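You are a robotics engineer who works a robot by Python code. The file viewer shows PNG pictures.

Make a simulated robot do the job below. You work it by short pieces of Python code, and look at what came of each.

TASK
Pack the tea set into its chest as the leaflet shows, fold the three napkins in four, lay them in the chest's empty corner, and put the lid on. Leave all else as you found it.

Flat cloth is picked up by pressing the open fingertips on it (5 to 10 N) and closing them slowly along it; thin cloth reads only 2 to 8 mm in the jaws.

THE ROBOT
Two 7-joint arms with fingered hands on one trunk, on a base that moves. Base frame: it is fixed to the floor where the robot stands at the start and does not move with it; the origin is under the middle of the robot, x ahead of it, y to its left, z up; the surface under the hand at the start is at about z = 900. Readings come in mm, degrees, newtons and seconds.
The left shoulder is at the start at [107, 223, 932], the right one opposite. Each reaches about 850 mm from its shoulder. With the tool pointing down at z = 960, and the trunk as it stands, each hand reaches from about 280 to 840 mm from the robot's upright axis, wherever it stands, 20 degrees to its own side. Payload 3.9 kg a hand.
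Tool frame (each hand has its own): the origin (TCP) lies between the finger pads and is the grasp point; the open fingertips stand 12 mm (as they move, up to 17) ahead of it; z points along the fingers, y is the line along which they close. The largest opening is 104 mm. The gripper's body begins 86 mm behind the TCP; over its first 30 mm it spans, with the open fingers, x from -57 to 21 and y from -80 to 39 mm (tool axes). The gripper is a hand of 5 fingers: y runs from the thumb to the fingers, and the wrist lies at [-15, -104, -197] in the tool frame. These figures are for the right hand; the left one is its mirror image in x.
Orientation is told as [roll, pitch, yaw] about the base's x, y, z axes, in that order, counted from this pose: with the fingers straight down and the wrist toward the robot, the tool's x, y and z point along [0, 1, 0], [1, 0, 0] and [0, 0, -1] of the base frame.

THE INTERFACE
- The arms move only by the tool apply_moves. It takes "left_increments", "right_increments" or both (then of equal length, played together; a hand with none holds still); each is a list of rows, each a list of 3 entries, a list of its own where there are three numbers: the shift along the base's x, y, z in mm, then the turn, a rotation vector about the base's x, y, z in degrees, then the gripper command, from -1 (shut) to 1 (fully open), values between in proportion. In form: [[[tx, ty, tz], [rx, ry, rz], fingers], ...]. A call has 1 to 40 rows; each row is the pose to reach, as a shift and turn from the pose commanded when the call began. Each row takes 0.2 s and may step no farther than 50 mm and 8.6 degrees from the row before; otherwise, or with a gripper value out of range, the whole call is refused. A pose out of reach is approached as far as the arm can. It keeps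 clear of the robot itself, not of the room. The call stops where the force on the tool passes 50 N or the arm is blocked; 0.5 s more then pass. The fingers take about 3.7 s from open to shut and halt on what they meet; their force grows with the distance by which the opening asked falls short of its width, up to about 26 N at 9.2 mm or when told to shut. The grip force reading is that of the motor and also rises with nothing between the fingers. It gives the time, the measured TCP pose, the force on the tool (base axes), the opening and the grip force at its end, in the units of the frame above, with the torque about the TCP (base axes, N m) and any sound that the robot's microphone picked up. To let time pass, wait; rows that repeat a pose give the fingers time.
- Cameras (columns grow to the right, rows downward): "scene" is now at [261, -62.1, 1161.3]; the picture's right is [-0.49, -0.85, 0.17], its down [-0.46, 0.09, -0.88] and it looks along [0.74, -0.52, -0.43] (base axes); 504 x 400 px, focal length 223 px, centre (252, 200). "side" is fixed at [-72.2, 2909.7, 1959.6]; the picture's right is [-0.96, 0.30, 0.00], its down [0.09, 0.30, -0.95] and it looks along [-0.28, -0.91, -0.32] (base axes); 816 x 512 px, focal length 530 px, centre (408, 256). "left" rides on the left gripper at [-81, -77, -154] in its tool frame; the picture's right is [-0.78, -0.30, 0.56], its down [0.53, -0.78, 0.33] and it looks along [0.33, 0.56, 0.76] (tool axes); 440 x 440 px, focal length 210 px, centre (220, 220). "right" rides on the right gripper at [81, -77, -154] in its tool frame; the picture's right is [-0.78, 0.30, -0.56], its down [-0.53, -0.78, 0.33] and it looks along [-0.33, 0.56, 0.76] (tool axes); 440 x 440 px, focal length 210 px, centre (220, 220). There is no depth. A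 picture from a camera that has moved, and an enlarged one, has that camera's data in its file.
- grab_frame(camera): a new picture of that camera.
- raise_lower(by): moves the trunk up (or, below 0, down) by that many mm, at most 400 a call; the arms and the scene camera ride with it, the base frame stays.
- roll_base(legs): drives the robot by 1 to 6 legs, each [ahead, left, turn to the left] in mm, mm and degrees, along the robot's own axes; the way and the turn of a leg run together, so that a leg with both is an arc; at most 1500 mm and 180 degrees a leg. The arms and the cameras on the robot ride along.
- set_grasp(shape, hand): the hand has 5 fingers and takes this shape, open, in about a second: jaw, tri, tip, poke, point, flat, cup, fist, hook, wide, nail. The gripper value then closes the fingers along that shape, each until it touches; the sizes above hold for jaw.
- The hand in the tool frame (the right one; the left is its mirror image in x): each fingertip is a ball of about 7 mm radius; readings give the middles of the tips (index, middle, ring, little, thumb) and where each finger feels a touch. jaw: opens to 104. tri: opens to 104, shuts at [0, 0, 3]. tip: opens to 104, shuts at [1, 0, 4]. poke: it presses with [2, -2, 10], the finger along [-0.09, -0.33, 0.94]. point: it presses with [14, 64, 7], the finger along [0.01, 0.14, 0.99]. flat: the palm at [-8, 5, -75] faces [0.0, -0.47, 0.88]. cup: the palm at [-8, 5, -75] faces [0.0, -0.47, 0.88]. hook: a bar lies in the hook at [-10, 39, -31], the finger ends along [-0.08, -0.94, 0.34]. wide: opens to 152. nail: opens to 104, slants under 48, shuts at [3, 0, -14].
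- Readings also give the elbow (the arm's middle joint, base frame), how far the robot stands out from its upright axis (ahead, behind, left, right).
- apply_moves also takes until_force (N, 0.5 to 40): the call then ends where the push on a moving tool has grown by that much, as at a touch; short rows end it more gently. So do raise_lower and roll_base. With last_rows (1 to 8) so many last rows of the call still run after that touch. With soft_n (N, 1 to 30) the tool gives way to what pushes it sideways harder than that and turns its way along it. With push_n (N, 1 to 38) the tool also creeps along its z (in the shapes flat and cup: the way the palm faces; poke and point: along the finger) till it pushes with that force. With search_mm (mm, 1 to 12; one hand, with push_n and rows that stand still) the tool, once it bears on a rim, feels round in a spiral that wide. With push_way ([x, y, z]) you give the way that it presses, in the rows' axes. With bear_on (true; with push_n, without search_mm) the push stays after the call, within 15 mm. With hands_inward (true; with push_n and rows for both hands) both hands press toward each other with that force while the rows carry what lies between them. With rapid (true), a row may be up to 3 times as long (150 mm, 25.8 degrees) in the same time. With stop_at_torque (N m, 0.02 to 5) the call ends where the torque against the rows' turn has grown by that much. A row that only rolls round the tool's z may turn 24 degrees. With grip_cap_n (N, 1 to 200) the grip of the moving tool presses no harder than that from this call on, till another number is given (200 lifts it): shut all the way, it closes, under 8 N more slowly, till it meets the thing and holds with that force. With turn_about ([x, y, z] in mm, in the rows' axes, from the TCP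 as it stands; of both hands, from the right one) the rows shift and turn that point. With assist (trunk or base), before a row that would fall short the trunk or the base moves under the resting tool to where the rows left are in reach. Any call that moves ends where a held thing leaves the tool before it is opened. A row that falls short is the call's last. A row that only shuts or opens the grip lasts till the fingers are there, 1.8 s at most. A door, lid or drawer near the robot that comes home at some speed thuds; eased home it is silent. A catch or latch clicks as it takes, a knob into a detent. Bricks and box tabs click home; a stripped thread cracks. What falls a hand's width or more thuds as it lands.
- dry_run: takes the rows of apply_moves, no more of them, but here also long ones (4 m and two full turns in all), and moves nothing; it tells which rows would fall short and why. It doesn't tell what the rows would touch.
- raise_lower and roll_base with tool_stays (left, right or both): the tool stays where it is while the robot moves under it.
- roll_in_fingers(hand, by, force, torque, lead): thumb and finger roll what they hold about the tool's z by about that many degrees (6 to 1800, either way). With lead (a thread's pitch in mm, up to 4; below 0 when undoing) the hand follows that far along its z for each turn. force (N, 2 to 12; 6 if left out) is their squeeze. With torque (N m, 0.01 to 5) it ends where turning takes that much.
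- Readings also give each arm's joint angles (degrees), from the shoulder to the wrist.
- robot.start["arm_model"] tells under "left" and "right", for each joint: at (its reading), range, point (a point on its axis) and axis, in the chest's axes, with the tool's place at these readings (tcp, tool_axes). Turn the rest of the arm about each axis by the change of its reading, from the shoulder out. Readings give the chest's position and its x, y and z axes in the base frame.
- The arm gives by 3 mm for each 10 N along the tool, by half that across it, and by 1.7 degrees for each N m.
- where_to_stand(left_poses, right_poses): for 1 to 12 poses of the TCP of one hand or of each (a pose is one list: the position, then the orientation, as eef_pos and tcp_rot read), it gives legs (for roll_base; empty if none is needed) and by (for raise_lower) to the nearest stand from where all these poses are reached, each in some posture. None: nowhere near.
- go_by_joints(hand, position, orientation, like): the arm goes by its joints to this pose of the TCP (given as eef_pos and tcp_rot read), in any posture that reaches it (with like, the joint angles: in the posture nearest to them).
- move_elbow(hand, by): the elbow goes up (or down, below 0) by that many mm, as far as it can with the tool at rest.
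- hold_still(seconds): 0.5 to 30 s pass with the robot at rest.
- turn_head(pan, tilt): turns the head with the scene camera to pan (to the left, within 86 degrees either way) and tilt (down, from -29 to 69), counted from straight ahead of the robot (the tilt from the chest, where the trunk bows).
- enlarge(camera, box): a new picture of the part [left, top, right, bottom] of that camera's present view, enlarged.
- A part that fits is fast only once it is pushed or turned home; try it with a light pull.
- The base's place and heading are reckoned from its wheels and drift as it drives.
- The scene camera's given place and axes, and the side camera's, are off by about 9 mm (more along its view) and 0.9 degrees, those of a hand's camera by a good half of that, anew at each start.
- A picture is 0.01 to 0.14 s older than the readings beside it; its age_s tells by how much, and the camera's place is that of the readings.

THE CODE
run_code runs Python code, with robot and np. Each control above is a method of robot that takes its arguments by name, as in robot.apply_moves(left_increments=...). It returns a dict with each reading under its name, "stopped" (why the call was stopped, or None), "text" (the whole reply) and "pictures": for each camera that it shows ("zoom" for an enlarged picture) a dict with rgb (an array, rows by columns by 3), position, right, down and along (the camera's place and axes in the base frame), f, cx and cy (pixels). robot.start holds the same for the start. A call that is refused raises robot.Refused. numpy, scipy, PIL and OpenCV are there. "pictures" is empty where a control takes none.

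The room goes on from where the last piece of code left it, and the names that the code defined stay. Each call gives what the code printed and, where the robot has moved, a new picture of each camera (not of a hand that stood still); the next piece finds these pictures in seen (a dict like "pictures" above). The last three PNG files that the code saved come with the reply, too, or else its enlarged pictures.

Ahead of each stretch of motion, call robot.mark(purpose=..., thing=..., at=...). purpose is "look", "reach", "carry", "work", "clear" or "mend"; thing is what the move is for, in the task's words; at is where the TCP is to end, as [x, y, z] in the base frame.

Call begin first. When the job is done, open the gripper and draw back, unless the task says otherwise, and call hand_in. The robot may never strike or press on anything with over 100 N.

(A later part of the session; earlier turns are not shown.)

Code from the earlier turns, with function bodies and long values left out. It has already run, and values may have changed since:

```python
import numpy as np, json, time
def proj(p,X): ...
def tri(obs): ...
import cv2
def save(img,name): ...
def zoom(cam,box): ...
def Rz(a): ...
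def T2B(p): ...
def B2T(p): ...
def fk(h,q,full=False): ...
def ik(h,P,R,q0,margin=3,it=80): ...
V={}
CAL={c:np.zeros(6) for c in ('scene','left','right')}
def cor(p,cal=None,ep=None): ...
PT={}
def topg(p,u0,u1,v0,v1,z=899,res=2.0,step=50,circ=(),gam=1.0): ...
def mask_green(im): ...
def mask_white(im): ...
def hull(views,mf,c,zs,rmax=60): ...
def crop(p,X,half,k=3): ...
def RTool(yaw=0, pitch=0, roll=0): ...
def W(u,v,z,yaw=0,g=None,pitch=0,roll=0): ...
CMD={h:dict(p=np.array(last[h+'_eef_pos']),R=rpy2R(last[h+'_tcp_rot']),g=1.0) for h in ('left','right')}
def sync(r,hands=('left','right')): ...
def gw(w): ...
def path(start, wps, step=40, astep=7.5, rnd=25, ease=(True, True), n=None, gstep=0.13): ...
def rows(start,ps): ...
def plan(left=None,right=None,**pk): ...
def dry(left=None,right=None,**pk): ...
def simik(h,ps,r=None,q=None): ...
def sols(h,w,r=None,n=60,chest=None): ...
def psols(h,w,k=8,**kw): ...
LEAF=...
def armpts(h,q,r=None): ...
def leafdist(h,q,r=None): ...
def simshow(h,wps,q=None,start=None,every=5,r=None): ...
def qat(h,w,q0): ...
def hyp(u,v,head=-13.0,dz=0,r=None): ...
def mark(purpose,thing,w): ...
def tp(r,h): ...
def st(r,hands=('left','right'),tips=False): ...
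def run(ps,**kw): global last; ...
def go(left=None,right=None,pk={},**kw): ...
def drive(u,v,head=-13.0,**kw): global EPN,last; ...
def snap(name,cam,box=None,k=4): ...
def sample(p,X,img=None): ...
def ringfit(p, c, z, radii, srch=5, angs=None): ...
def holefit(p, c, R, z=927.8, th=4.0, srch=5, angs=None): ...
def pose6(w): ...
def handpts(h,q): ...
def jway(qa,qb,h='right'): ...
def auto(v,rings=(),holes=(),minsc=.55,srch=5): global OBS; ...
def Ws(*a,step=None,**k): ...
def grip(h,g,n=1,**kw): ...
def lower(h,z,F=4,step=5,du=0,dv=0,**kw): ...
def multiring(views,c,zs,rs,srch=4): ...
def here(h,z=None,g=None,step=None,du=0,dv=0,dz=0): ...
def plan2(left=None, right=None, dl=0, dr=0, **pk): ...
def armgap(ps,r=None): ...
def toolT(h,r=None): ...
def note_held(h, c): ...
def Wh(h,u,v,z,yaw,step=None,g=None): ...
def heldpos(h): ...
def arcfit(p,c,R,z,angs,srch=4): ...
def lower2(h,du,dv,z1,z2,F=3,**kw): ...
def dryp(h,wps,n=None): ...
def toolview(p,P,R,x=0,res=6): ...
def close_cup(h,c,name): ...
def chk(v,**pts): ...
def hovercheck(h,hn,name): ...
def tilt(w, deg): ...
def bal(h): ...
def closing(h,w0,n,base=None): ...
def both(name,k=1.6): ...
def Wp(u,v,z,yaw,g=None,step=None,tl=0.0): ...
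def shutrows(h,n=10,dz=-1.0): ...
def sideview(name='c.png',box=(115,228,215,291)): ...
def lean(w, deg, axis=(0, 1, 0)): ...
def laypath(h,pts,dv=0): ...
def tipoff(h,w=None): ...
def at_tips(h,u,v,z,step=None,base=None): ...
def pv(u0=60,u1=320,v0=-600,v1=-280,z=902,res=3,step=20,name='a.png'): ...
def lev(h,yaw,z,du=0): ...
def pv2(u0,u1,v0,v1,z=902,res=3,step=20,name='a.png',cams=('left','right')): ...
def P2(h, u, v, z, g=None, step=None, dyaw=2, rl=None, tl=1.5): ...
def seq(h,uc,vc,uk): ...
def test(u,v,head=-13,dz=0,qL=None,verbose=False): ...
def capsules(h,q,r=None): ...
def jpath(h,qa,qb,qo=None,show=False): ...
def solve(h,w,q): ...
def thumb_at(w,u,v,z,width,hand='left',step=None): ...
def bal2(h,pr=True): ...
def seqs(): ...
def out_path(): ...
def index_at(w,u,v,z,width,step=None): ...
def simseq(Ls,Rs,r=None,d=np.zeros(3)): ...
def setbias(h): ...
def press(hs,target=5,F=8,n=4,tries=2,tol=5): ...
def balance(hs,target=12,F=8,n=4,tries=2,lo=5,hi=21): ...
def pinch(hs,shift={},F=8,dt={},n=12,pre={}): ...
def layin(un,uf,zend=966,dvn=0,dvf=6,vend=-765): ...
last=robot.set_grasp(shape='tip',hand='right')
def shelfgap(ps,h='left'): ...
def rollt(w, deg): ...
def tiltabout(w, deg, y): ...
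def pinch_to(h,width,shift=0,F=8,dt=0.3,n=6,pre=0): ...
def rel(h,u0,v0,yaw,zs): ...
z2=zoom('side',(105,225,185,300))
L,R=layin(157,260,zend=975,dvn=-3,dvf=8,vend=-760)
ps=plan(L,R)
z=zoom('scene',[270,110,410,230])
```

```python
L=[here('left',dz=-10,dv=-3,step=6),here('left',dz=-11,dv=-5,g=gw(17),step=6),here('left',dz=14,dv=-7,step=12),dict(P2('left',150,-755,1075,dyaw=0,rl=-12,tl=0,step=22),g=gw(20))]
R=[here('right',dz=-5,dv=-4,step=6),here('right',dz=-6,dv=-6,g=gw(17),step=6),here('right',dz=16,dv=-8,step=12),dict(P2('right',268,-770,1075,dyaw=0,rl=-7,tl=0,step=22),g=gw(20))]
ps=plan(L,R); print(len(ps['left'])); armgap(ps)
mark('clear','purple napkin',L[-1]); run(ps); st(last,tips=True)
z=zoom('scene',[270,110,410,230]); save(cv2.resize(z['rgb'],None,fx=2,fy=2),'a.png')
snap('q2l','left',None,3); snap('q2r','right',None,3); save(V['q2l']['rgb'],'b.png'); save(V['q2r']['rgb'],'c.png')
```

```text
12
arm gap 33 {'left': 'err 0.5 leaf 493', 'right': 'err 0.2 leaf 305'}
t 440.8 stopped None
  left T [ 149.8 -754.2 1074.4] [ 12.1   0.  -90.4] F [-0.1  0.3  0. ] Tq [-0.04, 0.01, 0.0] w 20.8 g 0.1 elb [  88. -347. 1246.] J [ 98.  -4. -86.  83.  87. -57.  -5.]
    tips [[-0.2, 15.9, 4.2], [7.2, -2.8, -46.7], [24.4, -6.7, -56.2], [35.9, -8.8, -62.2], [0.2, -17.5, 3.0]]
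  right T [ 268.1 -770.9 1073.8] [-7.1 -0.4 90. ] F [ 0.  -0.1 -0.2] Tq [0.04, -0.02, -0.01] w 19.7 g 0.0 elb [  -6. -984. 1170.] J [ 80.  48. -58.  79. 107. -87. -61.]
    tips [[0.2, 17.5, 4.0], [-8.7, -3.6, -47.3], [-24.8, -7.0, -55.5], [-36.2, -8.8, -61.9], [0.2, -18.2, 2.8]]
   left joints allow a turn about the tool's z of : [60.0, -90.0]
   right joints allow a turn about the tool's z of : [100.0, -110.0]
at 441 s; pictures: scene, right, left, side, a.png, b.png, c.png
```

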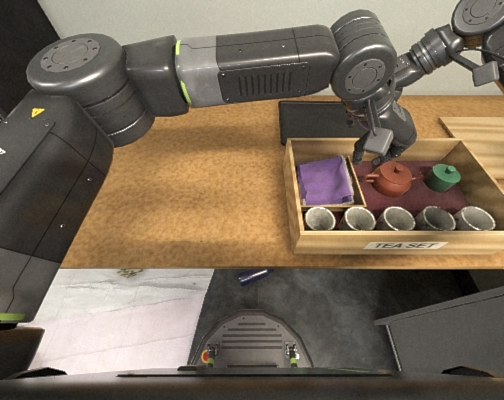

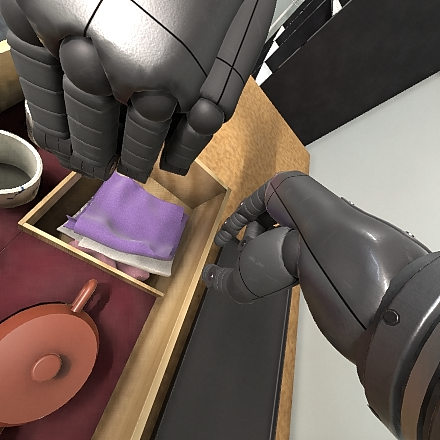

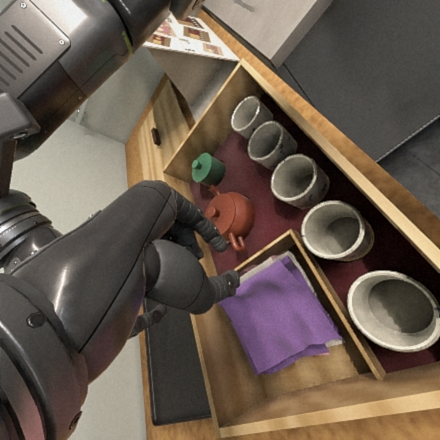

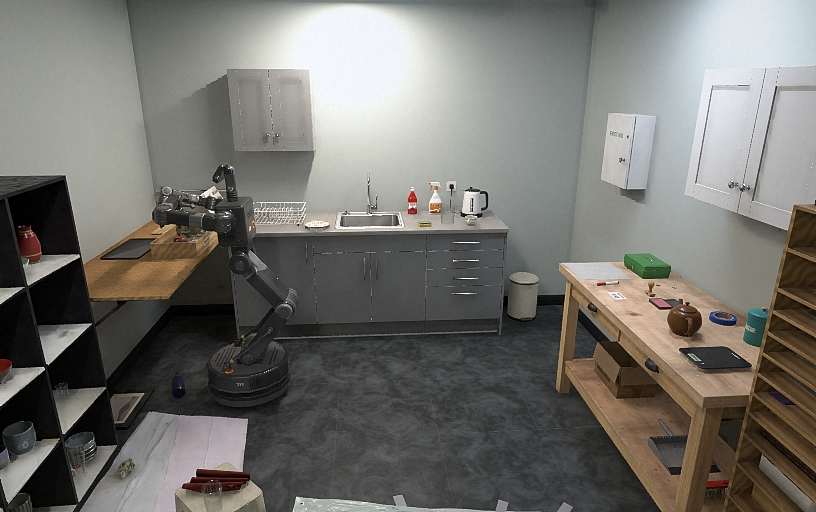

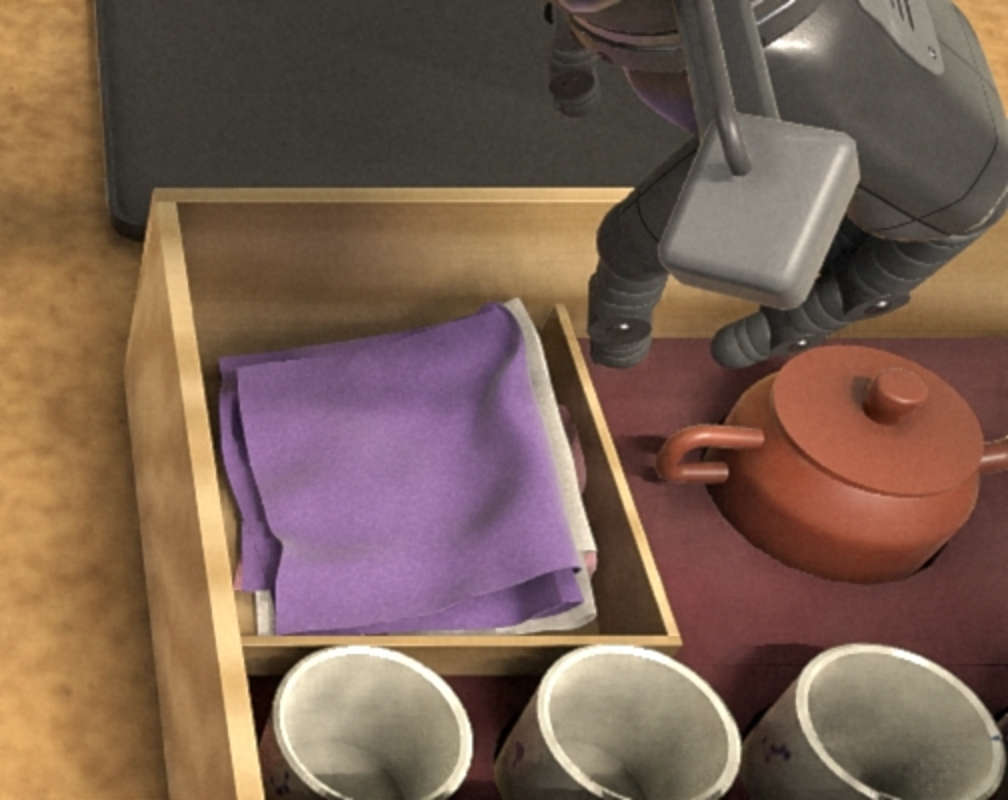

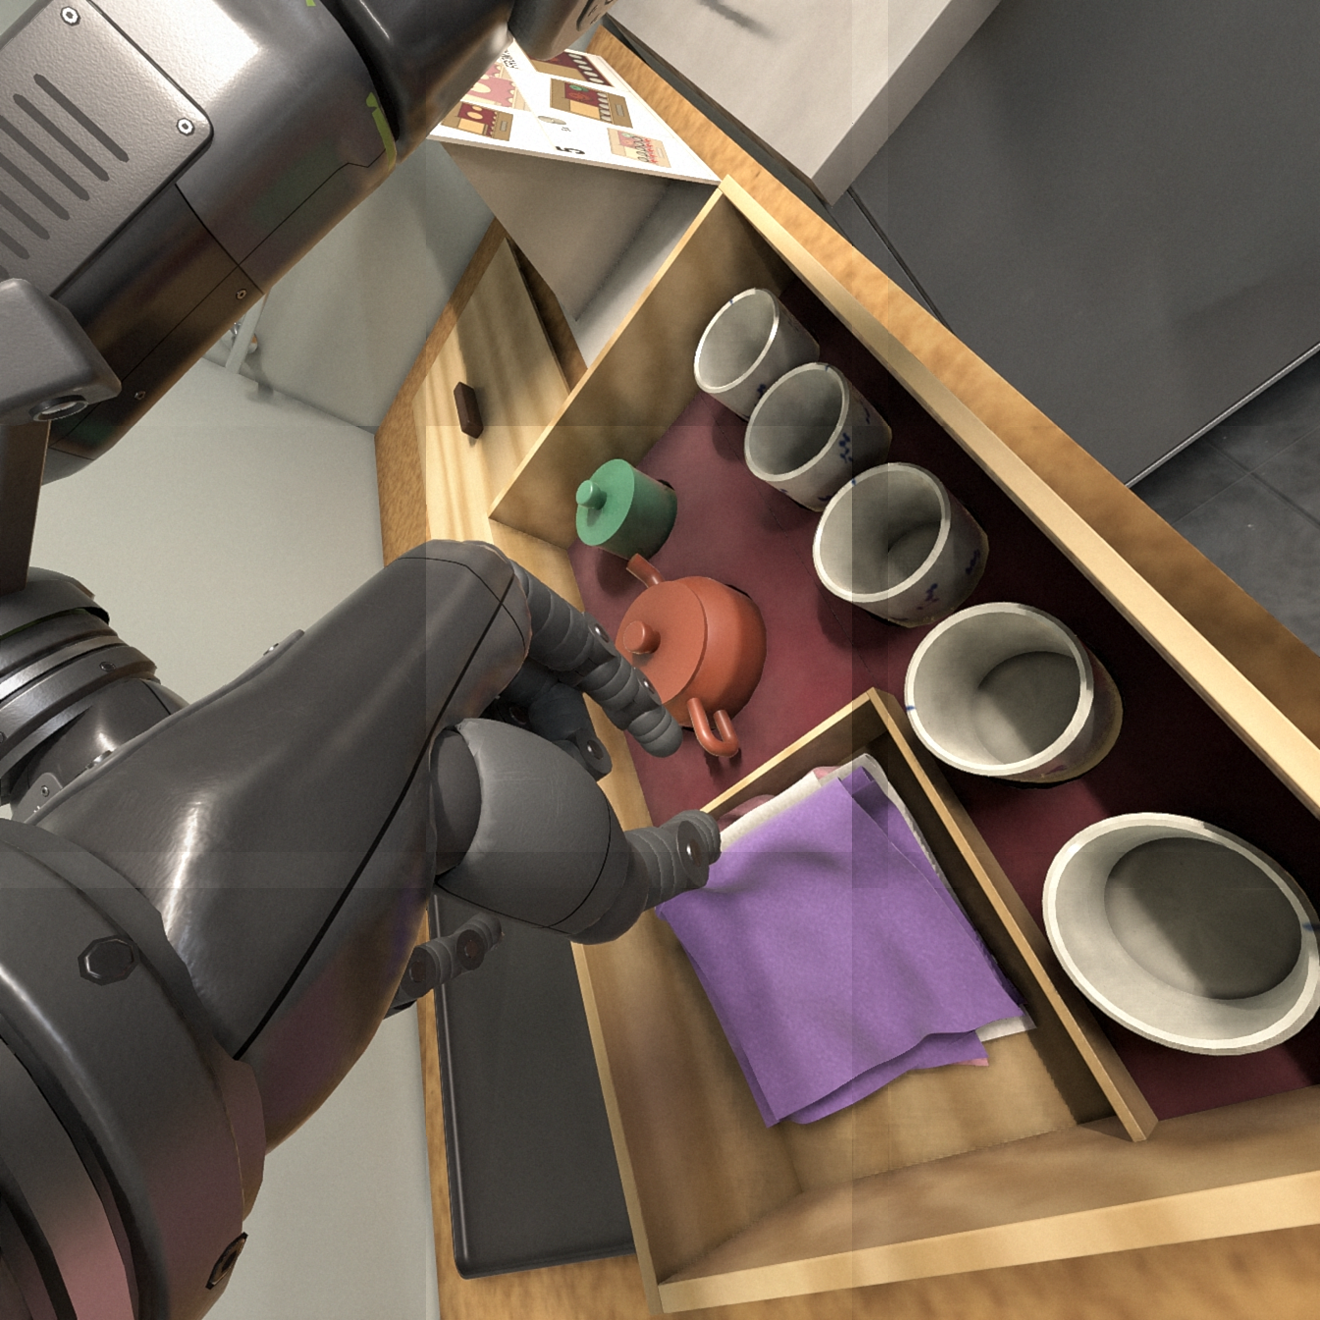

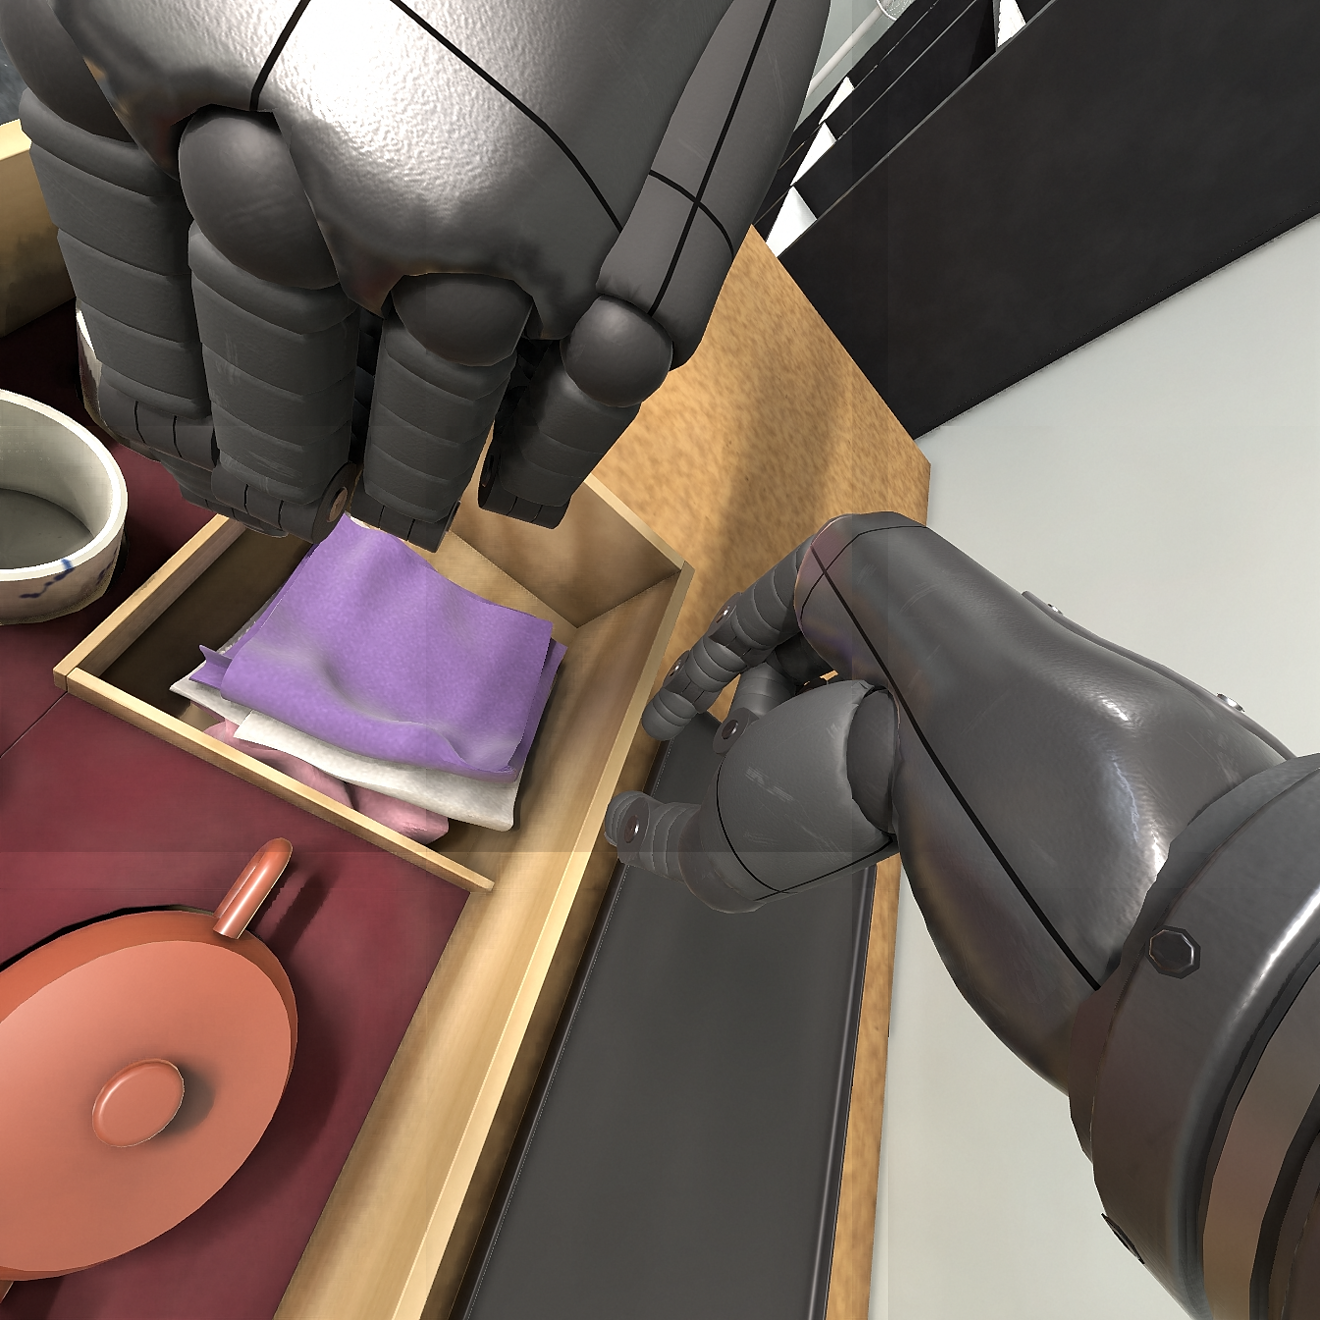

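```python
l,r=cor(V['q2l']),cor(V['q2r'])
for a,b in [((658,910),(512,772)),((775,1122),(552,622)),((860,768),(200,646))]:
    X,e=tri([(l,*a),(r,*b)]); print(B2T(X).round(1),np.round(e,1))
am=robot.start['arm_model']; print(am['right'])
print(LEAF.shape, LEAF.min(0),LEAF.max(0)); print([k for k in PT])
```

```text
[ 269.1 -757.   971.9] [0.6 0.6]
[ 265.6 -659.6  940.4] [1.7 1.7]
[ 148.2 -769.9  949.2] [0.5 0.5]
{'at': [51.5, 125.47, 21.72, 99.91, 127.43, -96.45, 20.5], 'range': [[-66.0, 170.0], [-23.0, 147.0], [-147.0, 147.0], [2.0, 144.0], [-164.0, 164.0], [-115.0, 115.0], [-172.0, 172.0]], 'point': [[41.9, -148.1, 1.4], [41.7, -217.6, 1.8], [-3.0, -297.4, 37.8], [-100.4, -479.1, 140.2], [-67.7, -459.9, 231.5], [18.3, -386.8, 403.4], [64.3, -387.2, 373.1]], 'axis': [[-0.002, -1.0, 0.0055], [-0.6244, -0.003, -0.7811], [-0.4548, -0.8116, 0.3668], [-0.821, 0.5416, 0.1803], [0.4181, 0.3555, 0.8359], [0.1904, -0.9341, 0.302], [0.8356, -0.0073, -0.5492]], 'slides': [False, False, False, False, False, False, False], 'tcp': [183.1, -373.7, 252.7], 'tool_axes': [[0.0021, 0.9999, -0.01], [0.9416, 0.0014, 0.3368], [0.3368, -0.0102, -0.9415]]}
(408, 3) [   32. -1692.   899.] [  230. -1259.  1168.]
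['DV', 'FL', 'FLi', 'FR', 'FRi', 'LFL', 'LNL', 'NL', 'NLb', 'NLi', 'NR', 'NRb', 'NRi', 'c1', 'c2', 'c3', 'c4', 'c5', 'cad', 'gk', 'h1', 'h2', 'h3', 'h4', 'h5', 'hc', 'hp', 'pot', 'rk', 'sp']
at 441 s; pictures: none, as the robot has not moved
```

```python
s=snap('sd1','side',[130,140,330,420],4); im=s['rgb'].copy(); p=cor(s) if 'side' in CAL else s
x,y,hd=last['robot x, y, heading']; b=B2T([x,y,0]); print(b,last['chest position'],B2T(last['chest position']),last['stands out'],last['trunk travel left (down, up)'])
for u in range(-600,101,100):
    for z in range(700,1501,100):
        q=proj(p,T2B([u,b[1]+100,z])); cv2.drawMarker(im,(int(q[0]),int(q[1])),(255,255,0) if (u and z!=900) else (255,0,0),cv2.MARKER_CROSS,8,1)
        if u==-600: cv2.putText(im,str(z),(int(q[0])+5,int(q[1])),0,0.5,(255,255,0),1)
        if z==1500: cv2.putText(im,str(u),(int(q[0])-15,int(q[1])-8),0,0.5,(255,255,0),1)
save(im,'a.png')
z=zoom('left',[110,0,250,180]); save(cv2.resize(z['rgb'],None,fx=2,fy=2),'b.png')
print(CAL.keys()); print({k:B2T(PT[k]).round(1) for k in ['LFL','LNL','h1','h2','h3','h4','h5','hc','hp']})
```

```text
[-249.4 -521.7    0. ] [-3.6, -354.7, 1205.4] [-272.5 -529.6 1205.4] [570.0, 360.0, 280.0, 540.0] [-320.0, 72.0]
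dict_keys(['scene', 'left', 'right'])
{'LFL': array([  525.7, -1178.7,   911. ]), 'LNL': array([  249.6, -1180.7,   910.9]), 'h1': array([  80.5, -674. ,  930.2]), 'h2': array([  81.3, -760.3,  930.2]), 'h3': array([  82. , -846.5,  930.2]), 'h4': array([  82.6, -932.5,  930.2]), 'h5': array([   83.3, -1018.4,   930.2]), 'hc': array([  213.9, -1013.2,   930.2]), 'hp': array([ 212.4, -885.1,  930.2])}
at 441 s; pictures: a.png, b.png
```

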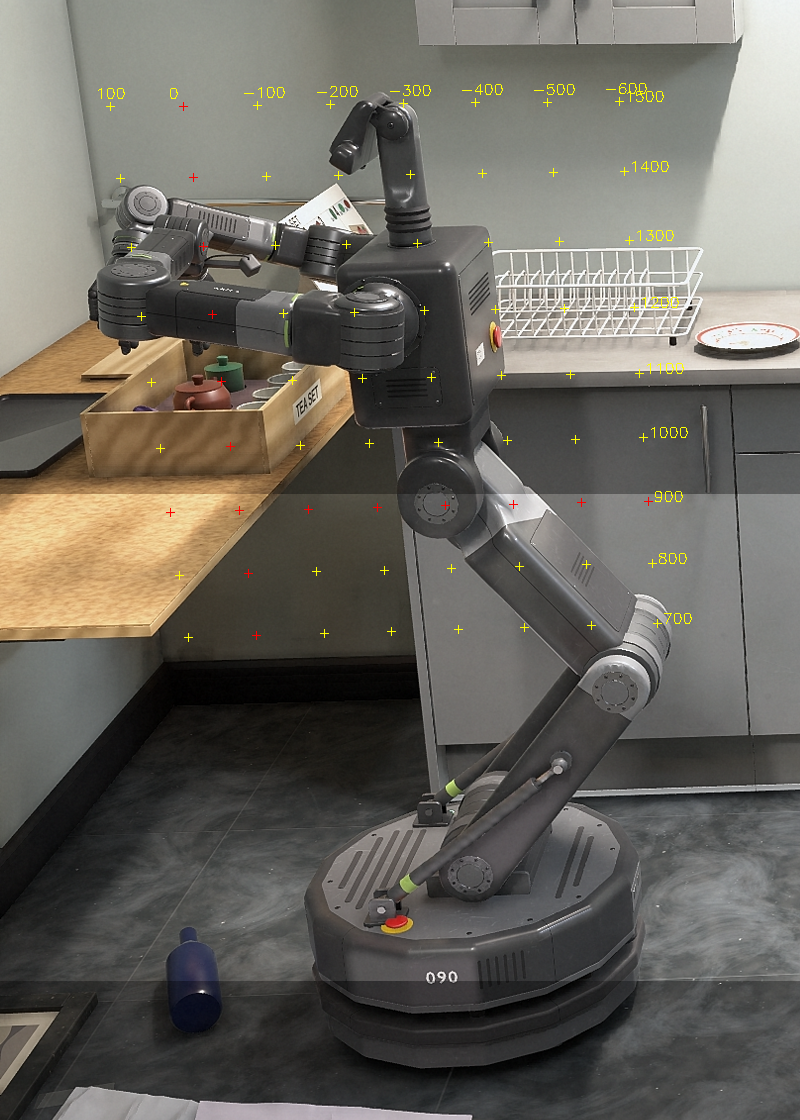

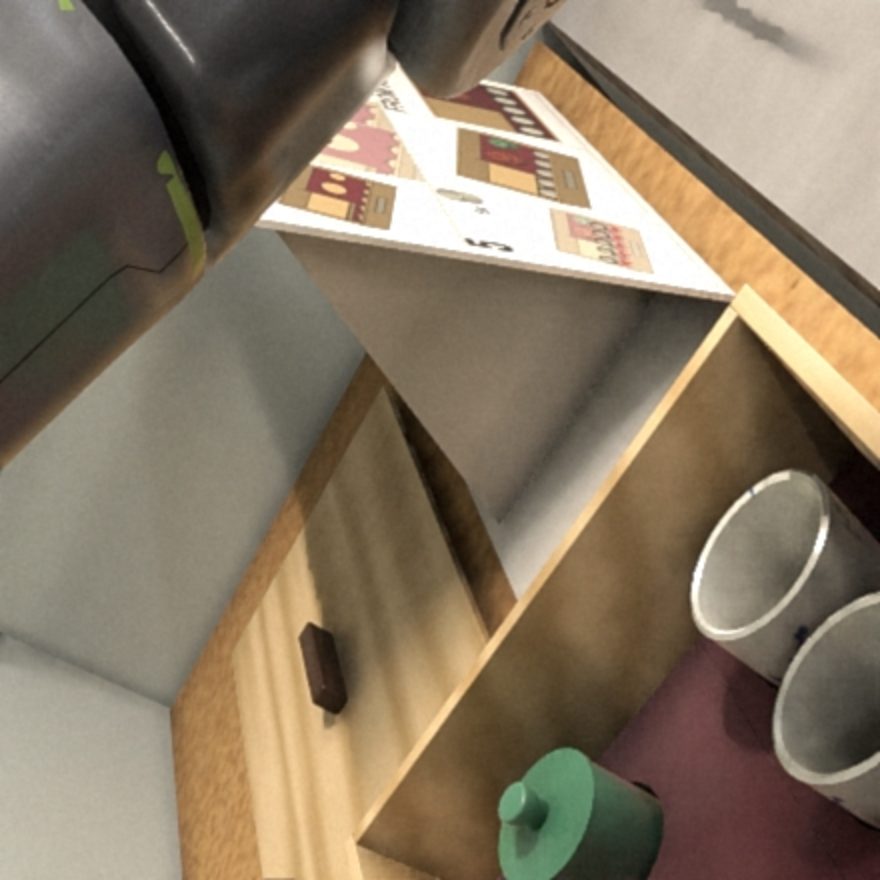

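```python
from scipy.spatial import cKDTree
def mkleaf():
    P_=[]
    for s in np.linspace(0,1,24):
        for v in np.linspace(-1259,-1692,36): P_.append([32+150*s,v,900+268*s])
    for s in np.linspace(0,1,14):
        for t in np.linspace(0,1,8): P_.append([32+150*s+(200-150*s)*t*(1-s*0.75),-1475,900+268*s*(1-t)])
    return np.array(P_)
LT=cKDTree(mkleaf())
def caps(h,q,r):
    s,e,w,t,c=armpts(h,q,r); Rc=np.array(r['chest axes']).T; pc=np.array(r['chest position']); P,Rt,pts,_=fk(h,q,True); sx=1 if h=='right' else -1
    loc=np.array([[0,-60,3],[0,60,3],[0,-70,-60],[0,40,-60],[-40*sx,0,-90],[81*sx,-77,-154],[-15*sx,-50,-120],[-15*sx,-104,-197],[40*sx,-95,-185]])
    hp=np.array([B2T(Rc@(P+Rt@l)+pc) for l in loc])
    return np.vstack([np.linspace(s,e,8),np.linspace(e,w,10),hp]),np.r_[[55]*7,65,65,np.linspace(55,45,8),50,[12,12,16,25,22,25,40,48,15]]
def clr(h,q,r=None):
    X,Rr=caps(h,q,r or last); return (LT.query(X)[0]-Rr).min()
rng=np.random.default_rng(0); RG=np.array(am['right']['range'])
def sols(h,w,r,n=30):
    Rc=np.array(r['chest axes']).T; pc=np.array(r['chest position']); out=[]; rg=np.array(am[h]['range'])
    for i in range(n):
        q0=np.array([rng.uniform(60,160),rng.uniform(-15,90),rng.uniform(-140,20),rng.uniform(30,110),rng.uniform(-60,140),rng.uniform(-90,-10),rng.uniform(-100,120)])
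        q=q0
        for k in range(3): q,e=ik(h,Rc.T@(w['p']-pc),Rc.T@w['R'],q)
        if e<1.5: out.append((clr(h,q,r),np.minimum(q-rg[:,0],rg[:,1]-q).min(),q))
    return out
import time; t0=time.time()
for head in (-13,7,22):
  for dz in (0,65):
    r=hyp(-120,-895,head,dz)
    for a in (0,10):
        w=lean(W(388,-1400,923,0),a); S=[s for s in sols('right',w,r,24) if s[1]>6]
        if S:
            S.sort(key=lambda s:-s[0]); print(head,dz,a,len(S),[(round(s[0]),np.round(s[2]).astype(int).tolist()) for s in S[:2]],'worst',round(S[-1][0]))
        else: print(head,dz,a,'none')
print(time.time()-t0)
```

```text
-13 0 0 19 [(32, [70, -3, 80, 85, -32, -89, -77]), (31, [60, 0, 67, 85, -20, -94, -67])] worst -59
-13 0 10 21 [(36, [64, 2, 65, 77, -31, -95, -63]), (35, [62, 3, 62, 77, -28, -96, -61])] worst -48
-13 65 0 21 [(-2, [45, 4, 57, 80, -3, -88, -57]), (-28, [106, 68, -140, 80, 93, -18, 14])] worst -46
-13 65 10 24 [(7, [52, 5, 57, 73, -17, -90, -56]), (-3, [105, 62, -141, 73, 109, -29, 3])] worst -46
7 0 0 23 [(62, [66, 17, 90, 97, -29, -99, -85]), (2, [-4, 120, -54, 97, 43, 6, 82])] worst -51
7 0 10 21 [(80, [58, 19, 79, 91, -29, -104, -72]), (72, [50, 21, 74, 91, -20, -107, -65])] worst -59
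7 65 0 21 [(56, [76, 19, 108, 92, -38, -84, -101]), (38, [37, 17, 79, 92, 0, -97, -63])] worst -50
7 65 10 20 [(62, [-43, 126, -38, 87, 66, 19, 76]), (4, [32, 100, -69, 87, 100, -27, 7])] worst -60
22 0 0 15 [(62, [111, 46, 106, 99, 116, 74, 59]), (-6, [44, 127, -99, 99, -16, 8, 128])] worst -51
22 0 10 23 [(91, [79, 39, 101, 94, 126, 92, 81]), (18, [42, 124, -92, 94, 133, -21, -19])] worst -59
22 65 0 22 [(62, [86, 45, 118, 94, -48, -81, -117]), (56, [26, 27, 99, 94, 6, -102, -66])] worst -47
22 65 10 21 [(91, [71, 38, 110, 90, -47, -87, -99]), (74, [163, 63, 105, 90, 75, 25, 63])] worst -47
1.6581628322601318
at 441 s; pictures: none, as the robot has not moved
```

```python
for head in (-58,-73,-88,-103):
  for dz in (-60,0,65):
    r=hyp(-115,-900,head,dz)
    for yaw,a,rl in ((0,0,0),(0,8,0),(0,0,-10),(0,8,-10),(180,0,-10),(180,-8,-15)):
        w=lean(lean(W(388,-1420 if yaw==0 else -1400,923,yaw),a),rl,axis=(1,0,0)); S=[s for s in sols('left',w,r,14) if s[1]>6 and s[2][2]<0]
        if S:
            S.sort(key=lambda s:-s[0]); print(head,dz,(yaw,a,rl),len(S),[(round(s[0]),np.round(s[2]).astype(int).tolist()) for s in S[:2]],'worst',round(S[-1][0]))
w=lean(W(388,-1420,923,0),-10,axis=(1,0,0)); print(B2T(w['p']+w['R']@[15,-104,-197]))
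```

```text
-73 -60 (0, 0, 0) 9 [(25, [87, -5, -76, 15, 38, -83, 81]), (24, [86, -6, -62, 14, 25, -84, 80])] worst 20
-73 -60 (0, 0, -10) 12 [(65, [83, 10, -76, 44, 38, -86, 97]), (65, [85, 10, -81, 44, 42, -85, 98])] worst 49
-73 -60 (0, 8, -10) 11 [(80, [82, 10, -67, 40, 39, -86, 89]), (80, [80, 9, -59, 40, 32, -87, 87])] worst 62
-73 0 (0, 0, -10) 9 [(59, [78, 9, -77, 41, 35, -81, 99]), (51, [65, -2, -27, 41, -11, -85, 81])] worst 35
-73 0 (0, 8, -10) 7 [(71, [78, 9, -69, 37, 38, -79, 91]), (71, [82, 10, -83, 37, 51, -76, 95])] worst 50
-73 65 (0, 0, -10) 12 [(43, [75, 5, -86, 32, 40, -71, 102]), (43, [71, 4, -70, 31, 26, -73, 98])] worst 24
-73 65 (0, 8, -10) 9 [(57, [79, 5, -94, 27, 58, -66, 95]), (57, [78, 5, -88, 27, 53, -67, 94])] worst 49
-88 -60 (0, 0, 0) 8 [(62, [75, 28, -59, 57, 27, -104, 90]), (62, [69, 23, -41, 57, 10, -106, 82])] worst 61
-88 -60 (0, 8, 0) 10 [(85, [77, 28, -57, 53, 34, -102, 87]), (85, [77, 28, -57, 53, 34, -102, 87])] worst 71
-88 -60 (0, 0, -10) 9 [(65, [92, 38, -96, 69, 54, -88, 113]), (65, [57, 18, -20, 69, -7, -104, 77])] worst 65
-88 -60 (0, 8, -10) 8 [(86, [81, 39, -74, 67, 49, -92, 102]), (86, [84, 39, -79, 67, 51, -90, 104])] worst 86
-88 -60 (180, -8, -15) 9 [(110, [88, 37, -82, 33, 115, -87, -113]), (109, [77, 32, -40, 33, 80, -98, -112])] worst 109
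-88 0 (0, 0, 0) 7 [(62, [66, 24, -49, 55, 16, -100, 88]), (62, [89, 29, -104, 55, 61, -85, 106])] worst 55
-88 0 (0, 8, 0) 10 [(85, [85, 31, -91, 51, 59, -87, 98]), (85, [85, 31, -91, 51, 59, -87, 98])] worst 68
-88 0 (0, 0, -10) 9 [(65, [61, 30, -48, 67, 17, -96, 96]), (65, [55, 24, -33, 67, 4, -98, 88])] worst 65
-88 0 (0, 8, -10) 9 [(86, [71, 36, -66, 65, 40, -89, 102]), (86, [94, 37, -110, 65, 68, -73, 113])] worst 75
-88 0 (180, -8, -15) 10 [(109, [69, 25, -13, 30, 54, -99, -119]), (109, [77, 34, -61, 30, 98, -88, -117])] worst 109
-88 65 (0, 0, 0) 10 [(62, [74, 26, -83, 48, 42, -86, 102]), (62, [70, 26, -72, 49, 33, -88, 99])] worst 53
-88 65 (0, 8, 0) 8 [(78, [82, 27, -100, 45, 65, -77, 101]), (78, [76, 28, -85, 45, 52, -82, 98])] worst 50
-88 65 (0, 0, -10) 6 [(65, [54, 26, -42, 62, 9, -89, 96]), (65, [84, 33, -108, 62, 55, -73, 121])] worst 65
-88 65 (0, 8, -10) 11 [(86, [71, 36, -79, 60, 45, -78, 107]), (86, [84, 35, -105, 60, 62, -69, 114])] worst 66
-88 65 (180, -8, -15) 13 [(109, [71, 22, -8, 13, 46, -90, -130]), (109, [72, 23, -25, 13, 63, -88, -129])] worst 109
-103 -60 (0, 0, 0) 7 [(62, [98, 56, -105, 77, 61, -95, 111]), (62, [105, 55, -116, 77, 66, -91, 113])] worst 62
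-103 -60 (0, 8, 0) 5 [(85, [108, 56, -120, 74, 75, -86, 108]), (85, [83, 58, -78, 74, 56, -100, 102])] worst 85
-103 -60 (0, 0, -10) 6 [(65, [58, 57, -46, 87, 31, -106, 104]), (65, [101, 62, -109, 87, 58, -89, 121])] worst 65
-103 -60 (0, 8, -10) 9 [(86, [116, 61, -129, 84, 72, -77, 118]), (86, [88, 65, -88, 84, 58, -90, 112])] worst 86
-103 -60 (180, 0, -10) 10 [(111, [85, 60, -81, 42, 124, -93, -111]), (111, [80, 60, -72, 42, 118, -95, -109])] worst 111
-103 -60 (180, -8, -15) 13 [(110, [64, 63, -46, 59, 100, -91, -101]), (109, [63, 62, -42, 59, 98, -92, -101])] worst 109
-103 0 (0, 0, 0) 6 [(62, [53, 47, -40, 75, 22, -107, 94]), (62, [89, 56, -102, 75, 57, -91, 114])] worst 62
-103 0 (0, 8, 0) 6 [(85, [98, 56, -115, 72, 72, -82, 111]), (85, [67, 55, -63, 72, 46, -98, 101])] worst 85
-103 0 (0, 0, -10) 8 [(65, [37, 35, -8, 85, -3, -105, 82]), (65, [60, 59, -60, 85, 36, -96, 113])] worst 64
-103 0 (0, 8, -10) 9 [(86, [57, 60, -53, 83, 42, -93, 107]), (86, [72, 63, -76, 83, 51, -87, 113])] worst 86
-103 0 (180, 0, -10) 8 [(111, [60, 51, -28, 39, 87, -101, -112]), (111, [71, 57, -64, 39, 114, -92, -114])] worst 111
-103 0 (180, -8, -15) 8 [(110, [87, 66, -98, 57, 128, -72, -112]), (110, [98, 65, -118, 57, 139, -68, -116])] worst 109
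-103 65 (0, 0, 0) 9 [(62, [52, 48, -50, 70, 27, -98, 101]), (62, [41, 37, -22, 70, 5, -102, 87])] worst 62
-103 65 (0, 8, 0) 8 [(85, [91, 53, -117, 68, 71, -74, 114]), (85, [98, 50, -130, 68, 78, -69, 115])] worst 85
-103 65 (0, 0, -10) 12 [(65, [84, 58, -107, 80, 51, -77, 129]), (65, [102, 51, -138, 80, 64, -66, 136])] worst 65
-103 65 (0, 8, -10) 9 [(86, [36, 46, -23, 78, 20, -94, 96]), (86, [98, 57, -129, 78, 67, -64, 127])] worst 86
-103 65 (180, 0, -10) 9 [(111, [57, 45, -22, 29, 79, -98, -121]), (111, [56, 44, -16, 29, 74, -99, -122])] worst 111
-103 65 (180, -8, -15) 11 [(109, [61, 61, -64, 52, 112, -74, -113]), (109, [80, 62, -101, 52, 134, -66, -119])] worst 109
[  284.  -1371.   1114.4]
at 441 s; pictures: none, as the robot has not moved
```

```python
def base_of(r): x,y,h=r['robot x, y, heading']; return np.array([x,y,0.]),h
def ride(w,r0,u,v,head):
    b,h=base_of(r0); Rr=Rz(np.radians(head-h)); return dict(w,p=T2B([u,v,0])+Rr@(w['p']-b),R=Rr@w['R'])
def unride(w,r0,u,v,head):
    b,h=base_of(r0); Rr=Rz(np.radians(h-head)); return dict(w,p=b+Rr@(w['p']-T2B([u,v,0])),R=Rr@w['R'])
ST=(-140,-885,-91)
for pre in [W(345,-1185,1085,-25),W(360,-1200,1085,-10),W(340,-1180,1085,-45)]:
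    parkL=dict(unride(pre,last,*ST),g=gw(45)); parkR=dict(W(20,-850,1110,45),g=gw(20))
    L=[dict(W(150,-560,1095,-65),step=45),dict(W(165,-340,1090,-5),step=45),dict(parkL,step=45)]
    R=[dict(W(180,-800,1110,75),step=30),dict(parkR,step=30)]
    ps=plan2(L,R); print(B2T(parkL['p']).round(),len(ps['left']),'shelf',shelfgap(ps['left'])); armgap(ps)
    qL=simik('left',ps['left'])[-1][0]; qR=simik('right',ps['right'])[-1][0]; print(qL.round(),qR.round())
    r=hyp(*ST); g0=lean(W(388,-1414,925,0),3)
    seq=path(dict(pre,g=0),[dict(g0,p=T2B([395,-1385,1010])),dict(g0,p=g0['p']+[0,0,35]),g0]); o=simik('left',seq,r,q=qL)
    print(' reach err',round(max(x[1] for x in o),1),'clr',[round(clr('left',x[0],r)) for x in o],o[-1][0].round(),'right clr',round(clr('right',qR,r)))
    print(' right pts',[x.round() for x in armpts('right',qR,r)])
```

```text
[ 144. -109. 1085.] 22 shelf 104
arm gap 36 {'left': 'err 0.3 leaf 525', 'right': 'err 0.4 leaf 316'}
[ 109.   79.  -93.  124.   63. -103.   91.] [ 76. 108. -54. 134. 119. -66. -17.]
 reach err 0.4 clr [68, 70, 77, 73, 73, 72, 65, 64, 67] [ 87.  34. -99.  51.  60. -84. 100.] right clr 427
 right pts [array([-357., -950., 1206.]), array([-683., -938., 1241.]), array([ -501., -1172.,  1307.]), array([ -406., -1216.,  1110.]), array([ -426., -1106.,  1264.])]
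[ 162.  -97. 1085.] 24 shelf 89
arm gap 36 {'left': 'err 0.3 leaf 525', 'right': 'err 0.4 leaf 316'}
[ 109.   73.  -95.  117.   63. -110.  103.] [ 76. 108. -54. 134. 119. -66. -17.]
 reach err 0.5 clr [88, 86, 77, 75, 75, 72, 65, 65, 67] [ 88.  34. -99.  51.  60. -84. 100.] right clr 427
 right pts [array([-357., -950., 1206.]), array([-683., -938., 1241.]), array([ -501., -1172.,  1307.]), array([ -406., -1216.,  1110.]), array([ -426., -1106.,  1264.])]
[ 138. -113. 1085.] 19 shelf 111
arm gap 37 {'left': 'err 0.3 leaf 526', 'right': 'err 0.4 leaf 316'}
[109.  86. -91. 127.  65. -91.  71.] [ 76. 108. -54. 134. 119. -66. -17.]
 reach err 0.3 clr [74, 59, 63, 72, 74, 74, 72, 65, 65, 67] [ 87.  34. -98.  51.  60. -84. 100.] right clr 427
 right pts [array([-357., -950., 1206.]), array([-683., -938., 1241.]), array([ -501., -1172.,  1307.]), array([ -406., -1216.,  1110.]), array([ -426., -1106.,  1264.])]
at 441 s; pictures: none, as the robot has not moved
```

```python
pre=W(345,-1185,1080,-30)
parkL=dict(unride(pre,last,*ST),g=gw(45)); parkR=dict(W(30,-850,1110,55),g=gw(20))
L=[dict(W(152,-560,1090,-65),step=46),dict(W(160,-340,1086,-8),step=46),dict(parkL,step=46)]
R=[dict(W(180,-800,1105,78),step=30),dict(parkR,step=30)]
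ps=plan2(L,R); print(len(ps['left']),'shelf',shelfgap(ps['left'])); g=armgap(ps)
print(robot.dry_run(**{h+'_increments':rows(CMD[h],ps[h]) for h in ps})['text'][:400])
```

```text
21 shelf 103
arm gap 33 {'left': 'err 0.3 leaf 526', 'right': 'err 0.5 leaf 316'}
every row is in reach
left fingertips at the last pose, as now bent (base frame): [[511.0, -28.0, 1075.0], [490.0, -33.0, 1126.0], [477.0, -22.0, 1135.0], [469.0, -14.0, 1141.0], [482.0, -48.0, 1076.0]]
right fingertips at the last pose, as now bent (base frame): [[232.0, -724.0, 1105.0], [222.0, -745.0, 1156.0], [230.0, -759.0, 1165.0], [236.0, -768.0, 1171.0], [206.0, -748.0, 1106.0]]
at 441 s; pictures: scene, side
```

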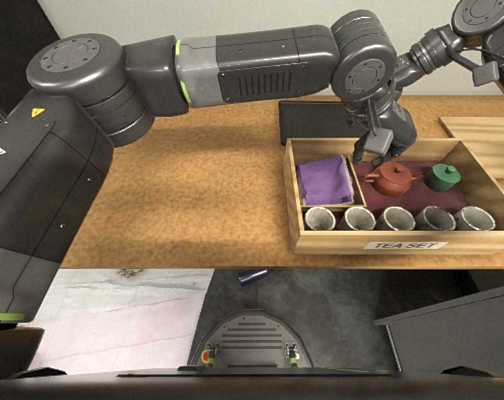

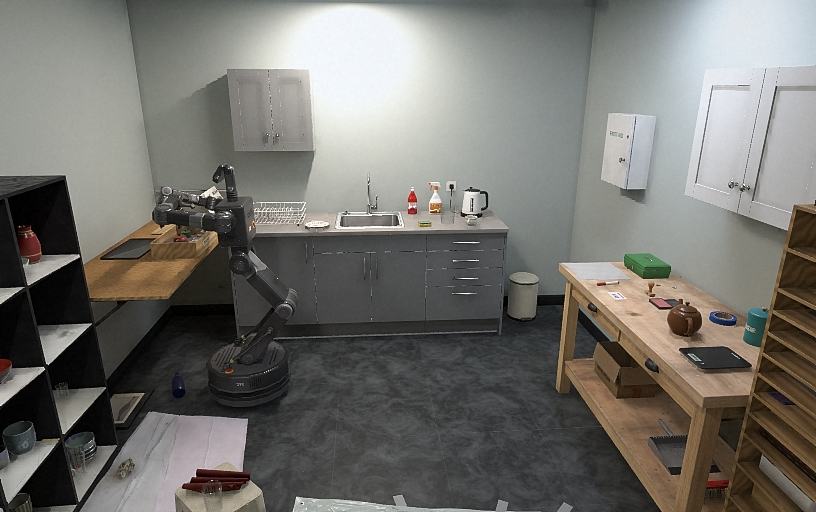

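```python
mark('reach','chest lid',parkL); run(ps); st(last)
snap('q3s','scene',[260,80,504,280],5); save(V['q3s']['rgb'],'a.png')
snap('q3r','right',None,3); save(V['q3r']['rgb'],'b.png')
```

```text
t 446.4 stopped None
  left T [ 144.3 -109.2 1079. ] [ 0.1 -0.3 47.9] F [-0.3  0.2  0. ] Tq [-0.04, -0.01, -0.02] w 44.5 g 0.0 elb [-164.   16. 1221.] J [104.  81. -89. 124.  62. -99.  86.]
  right T [  30.9 -851.  1109.6] [-0.3 -0.2 54.9] F [-0.1  0.3 -0.3] Tq [-0.02, -0.01, -0.02] w 19.7 g 0.0 elb [ -281. -1074.  1231.] J [ 75. 102. -54. 129. 121. -70. -26.]
   left joints allow a turn about the tool's z of : [240.0, -100.0]
   right joints allow a turn about the tool's z of : [40.0, -170.0]
at 446 s; pictures: scene, right, left, side, a.png, b.png
```

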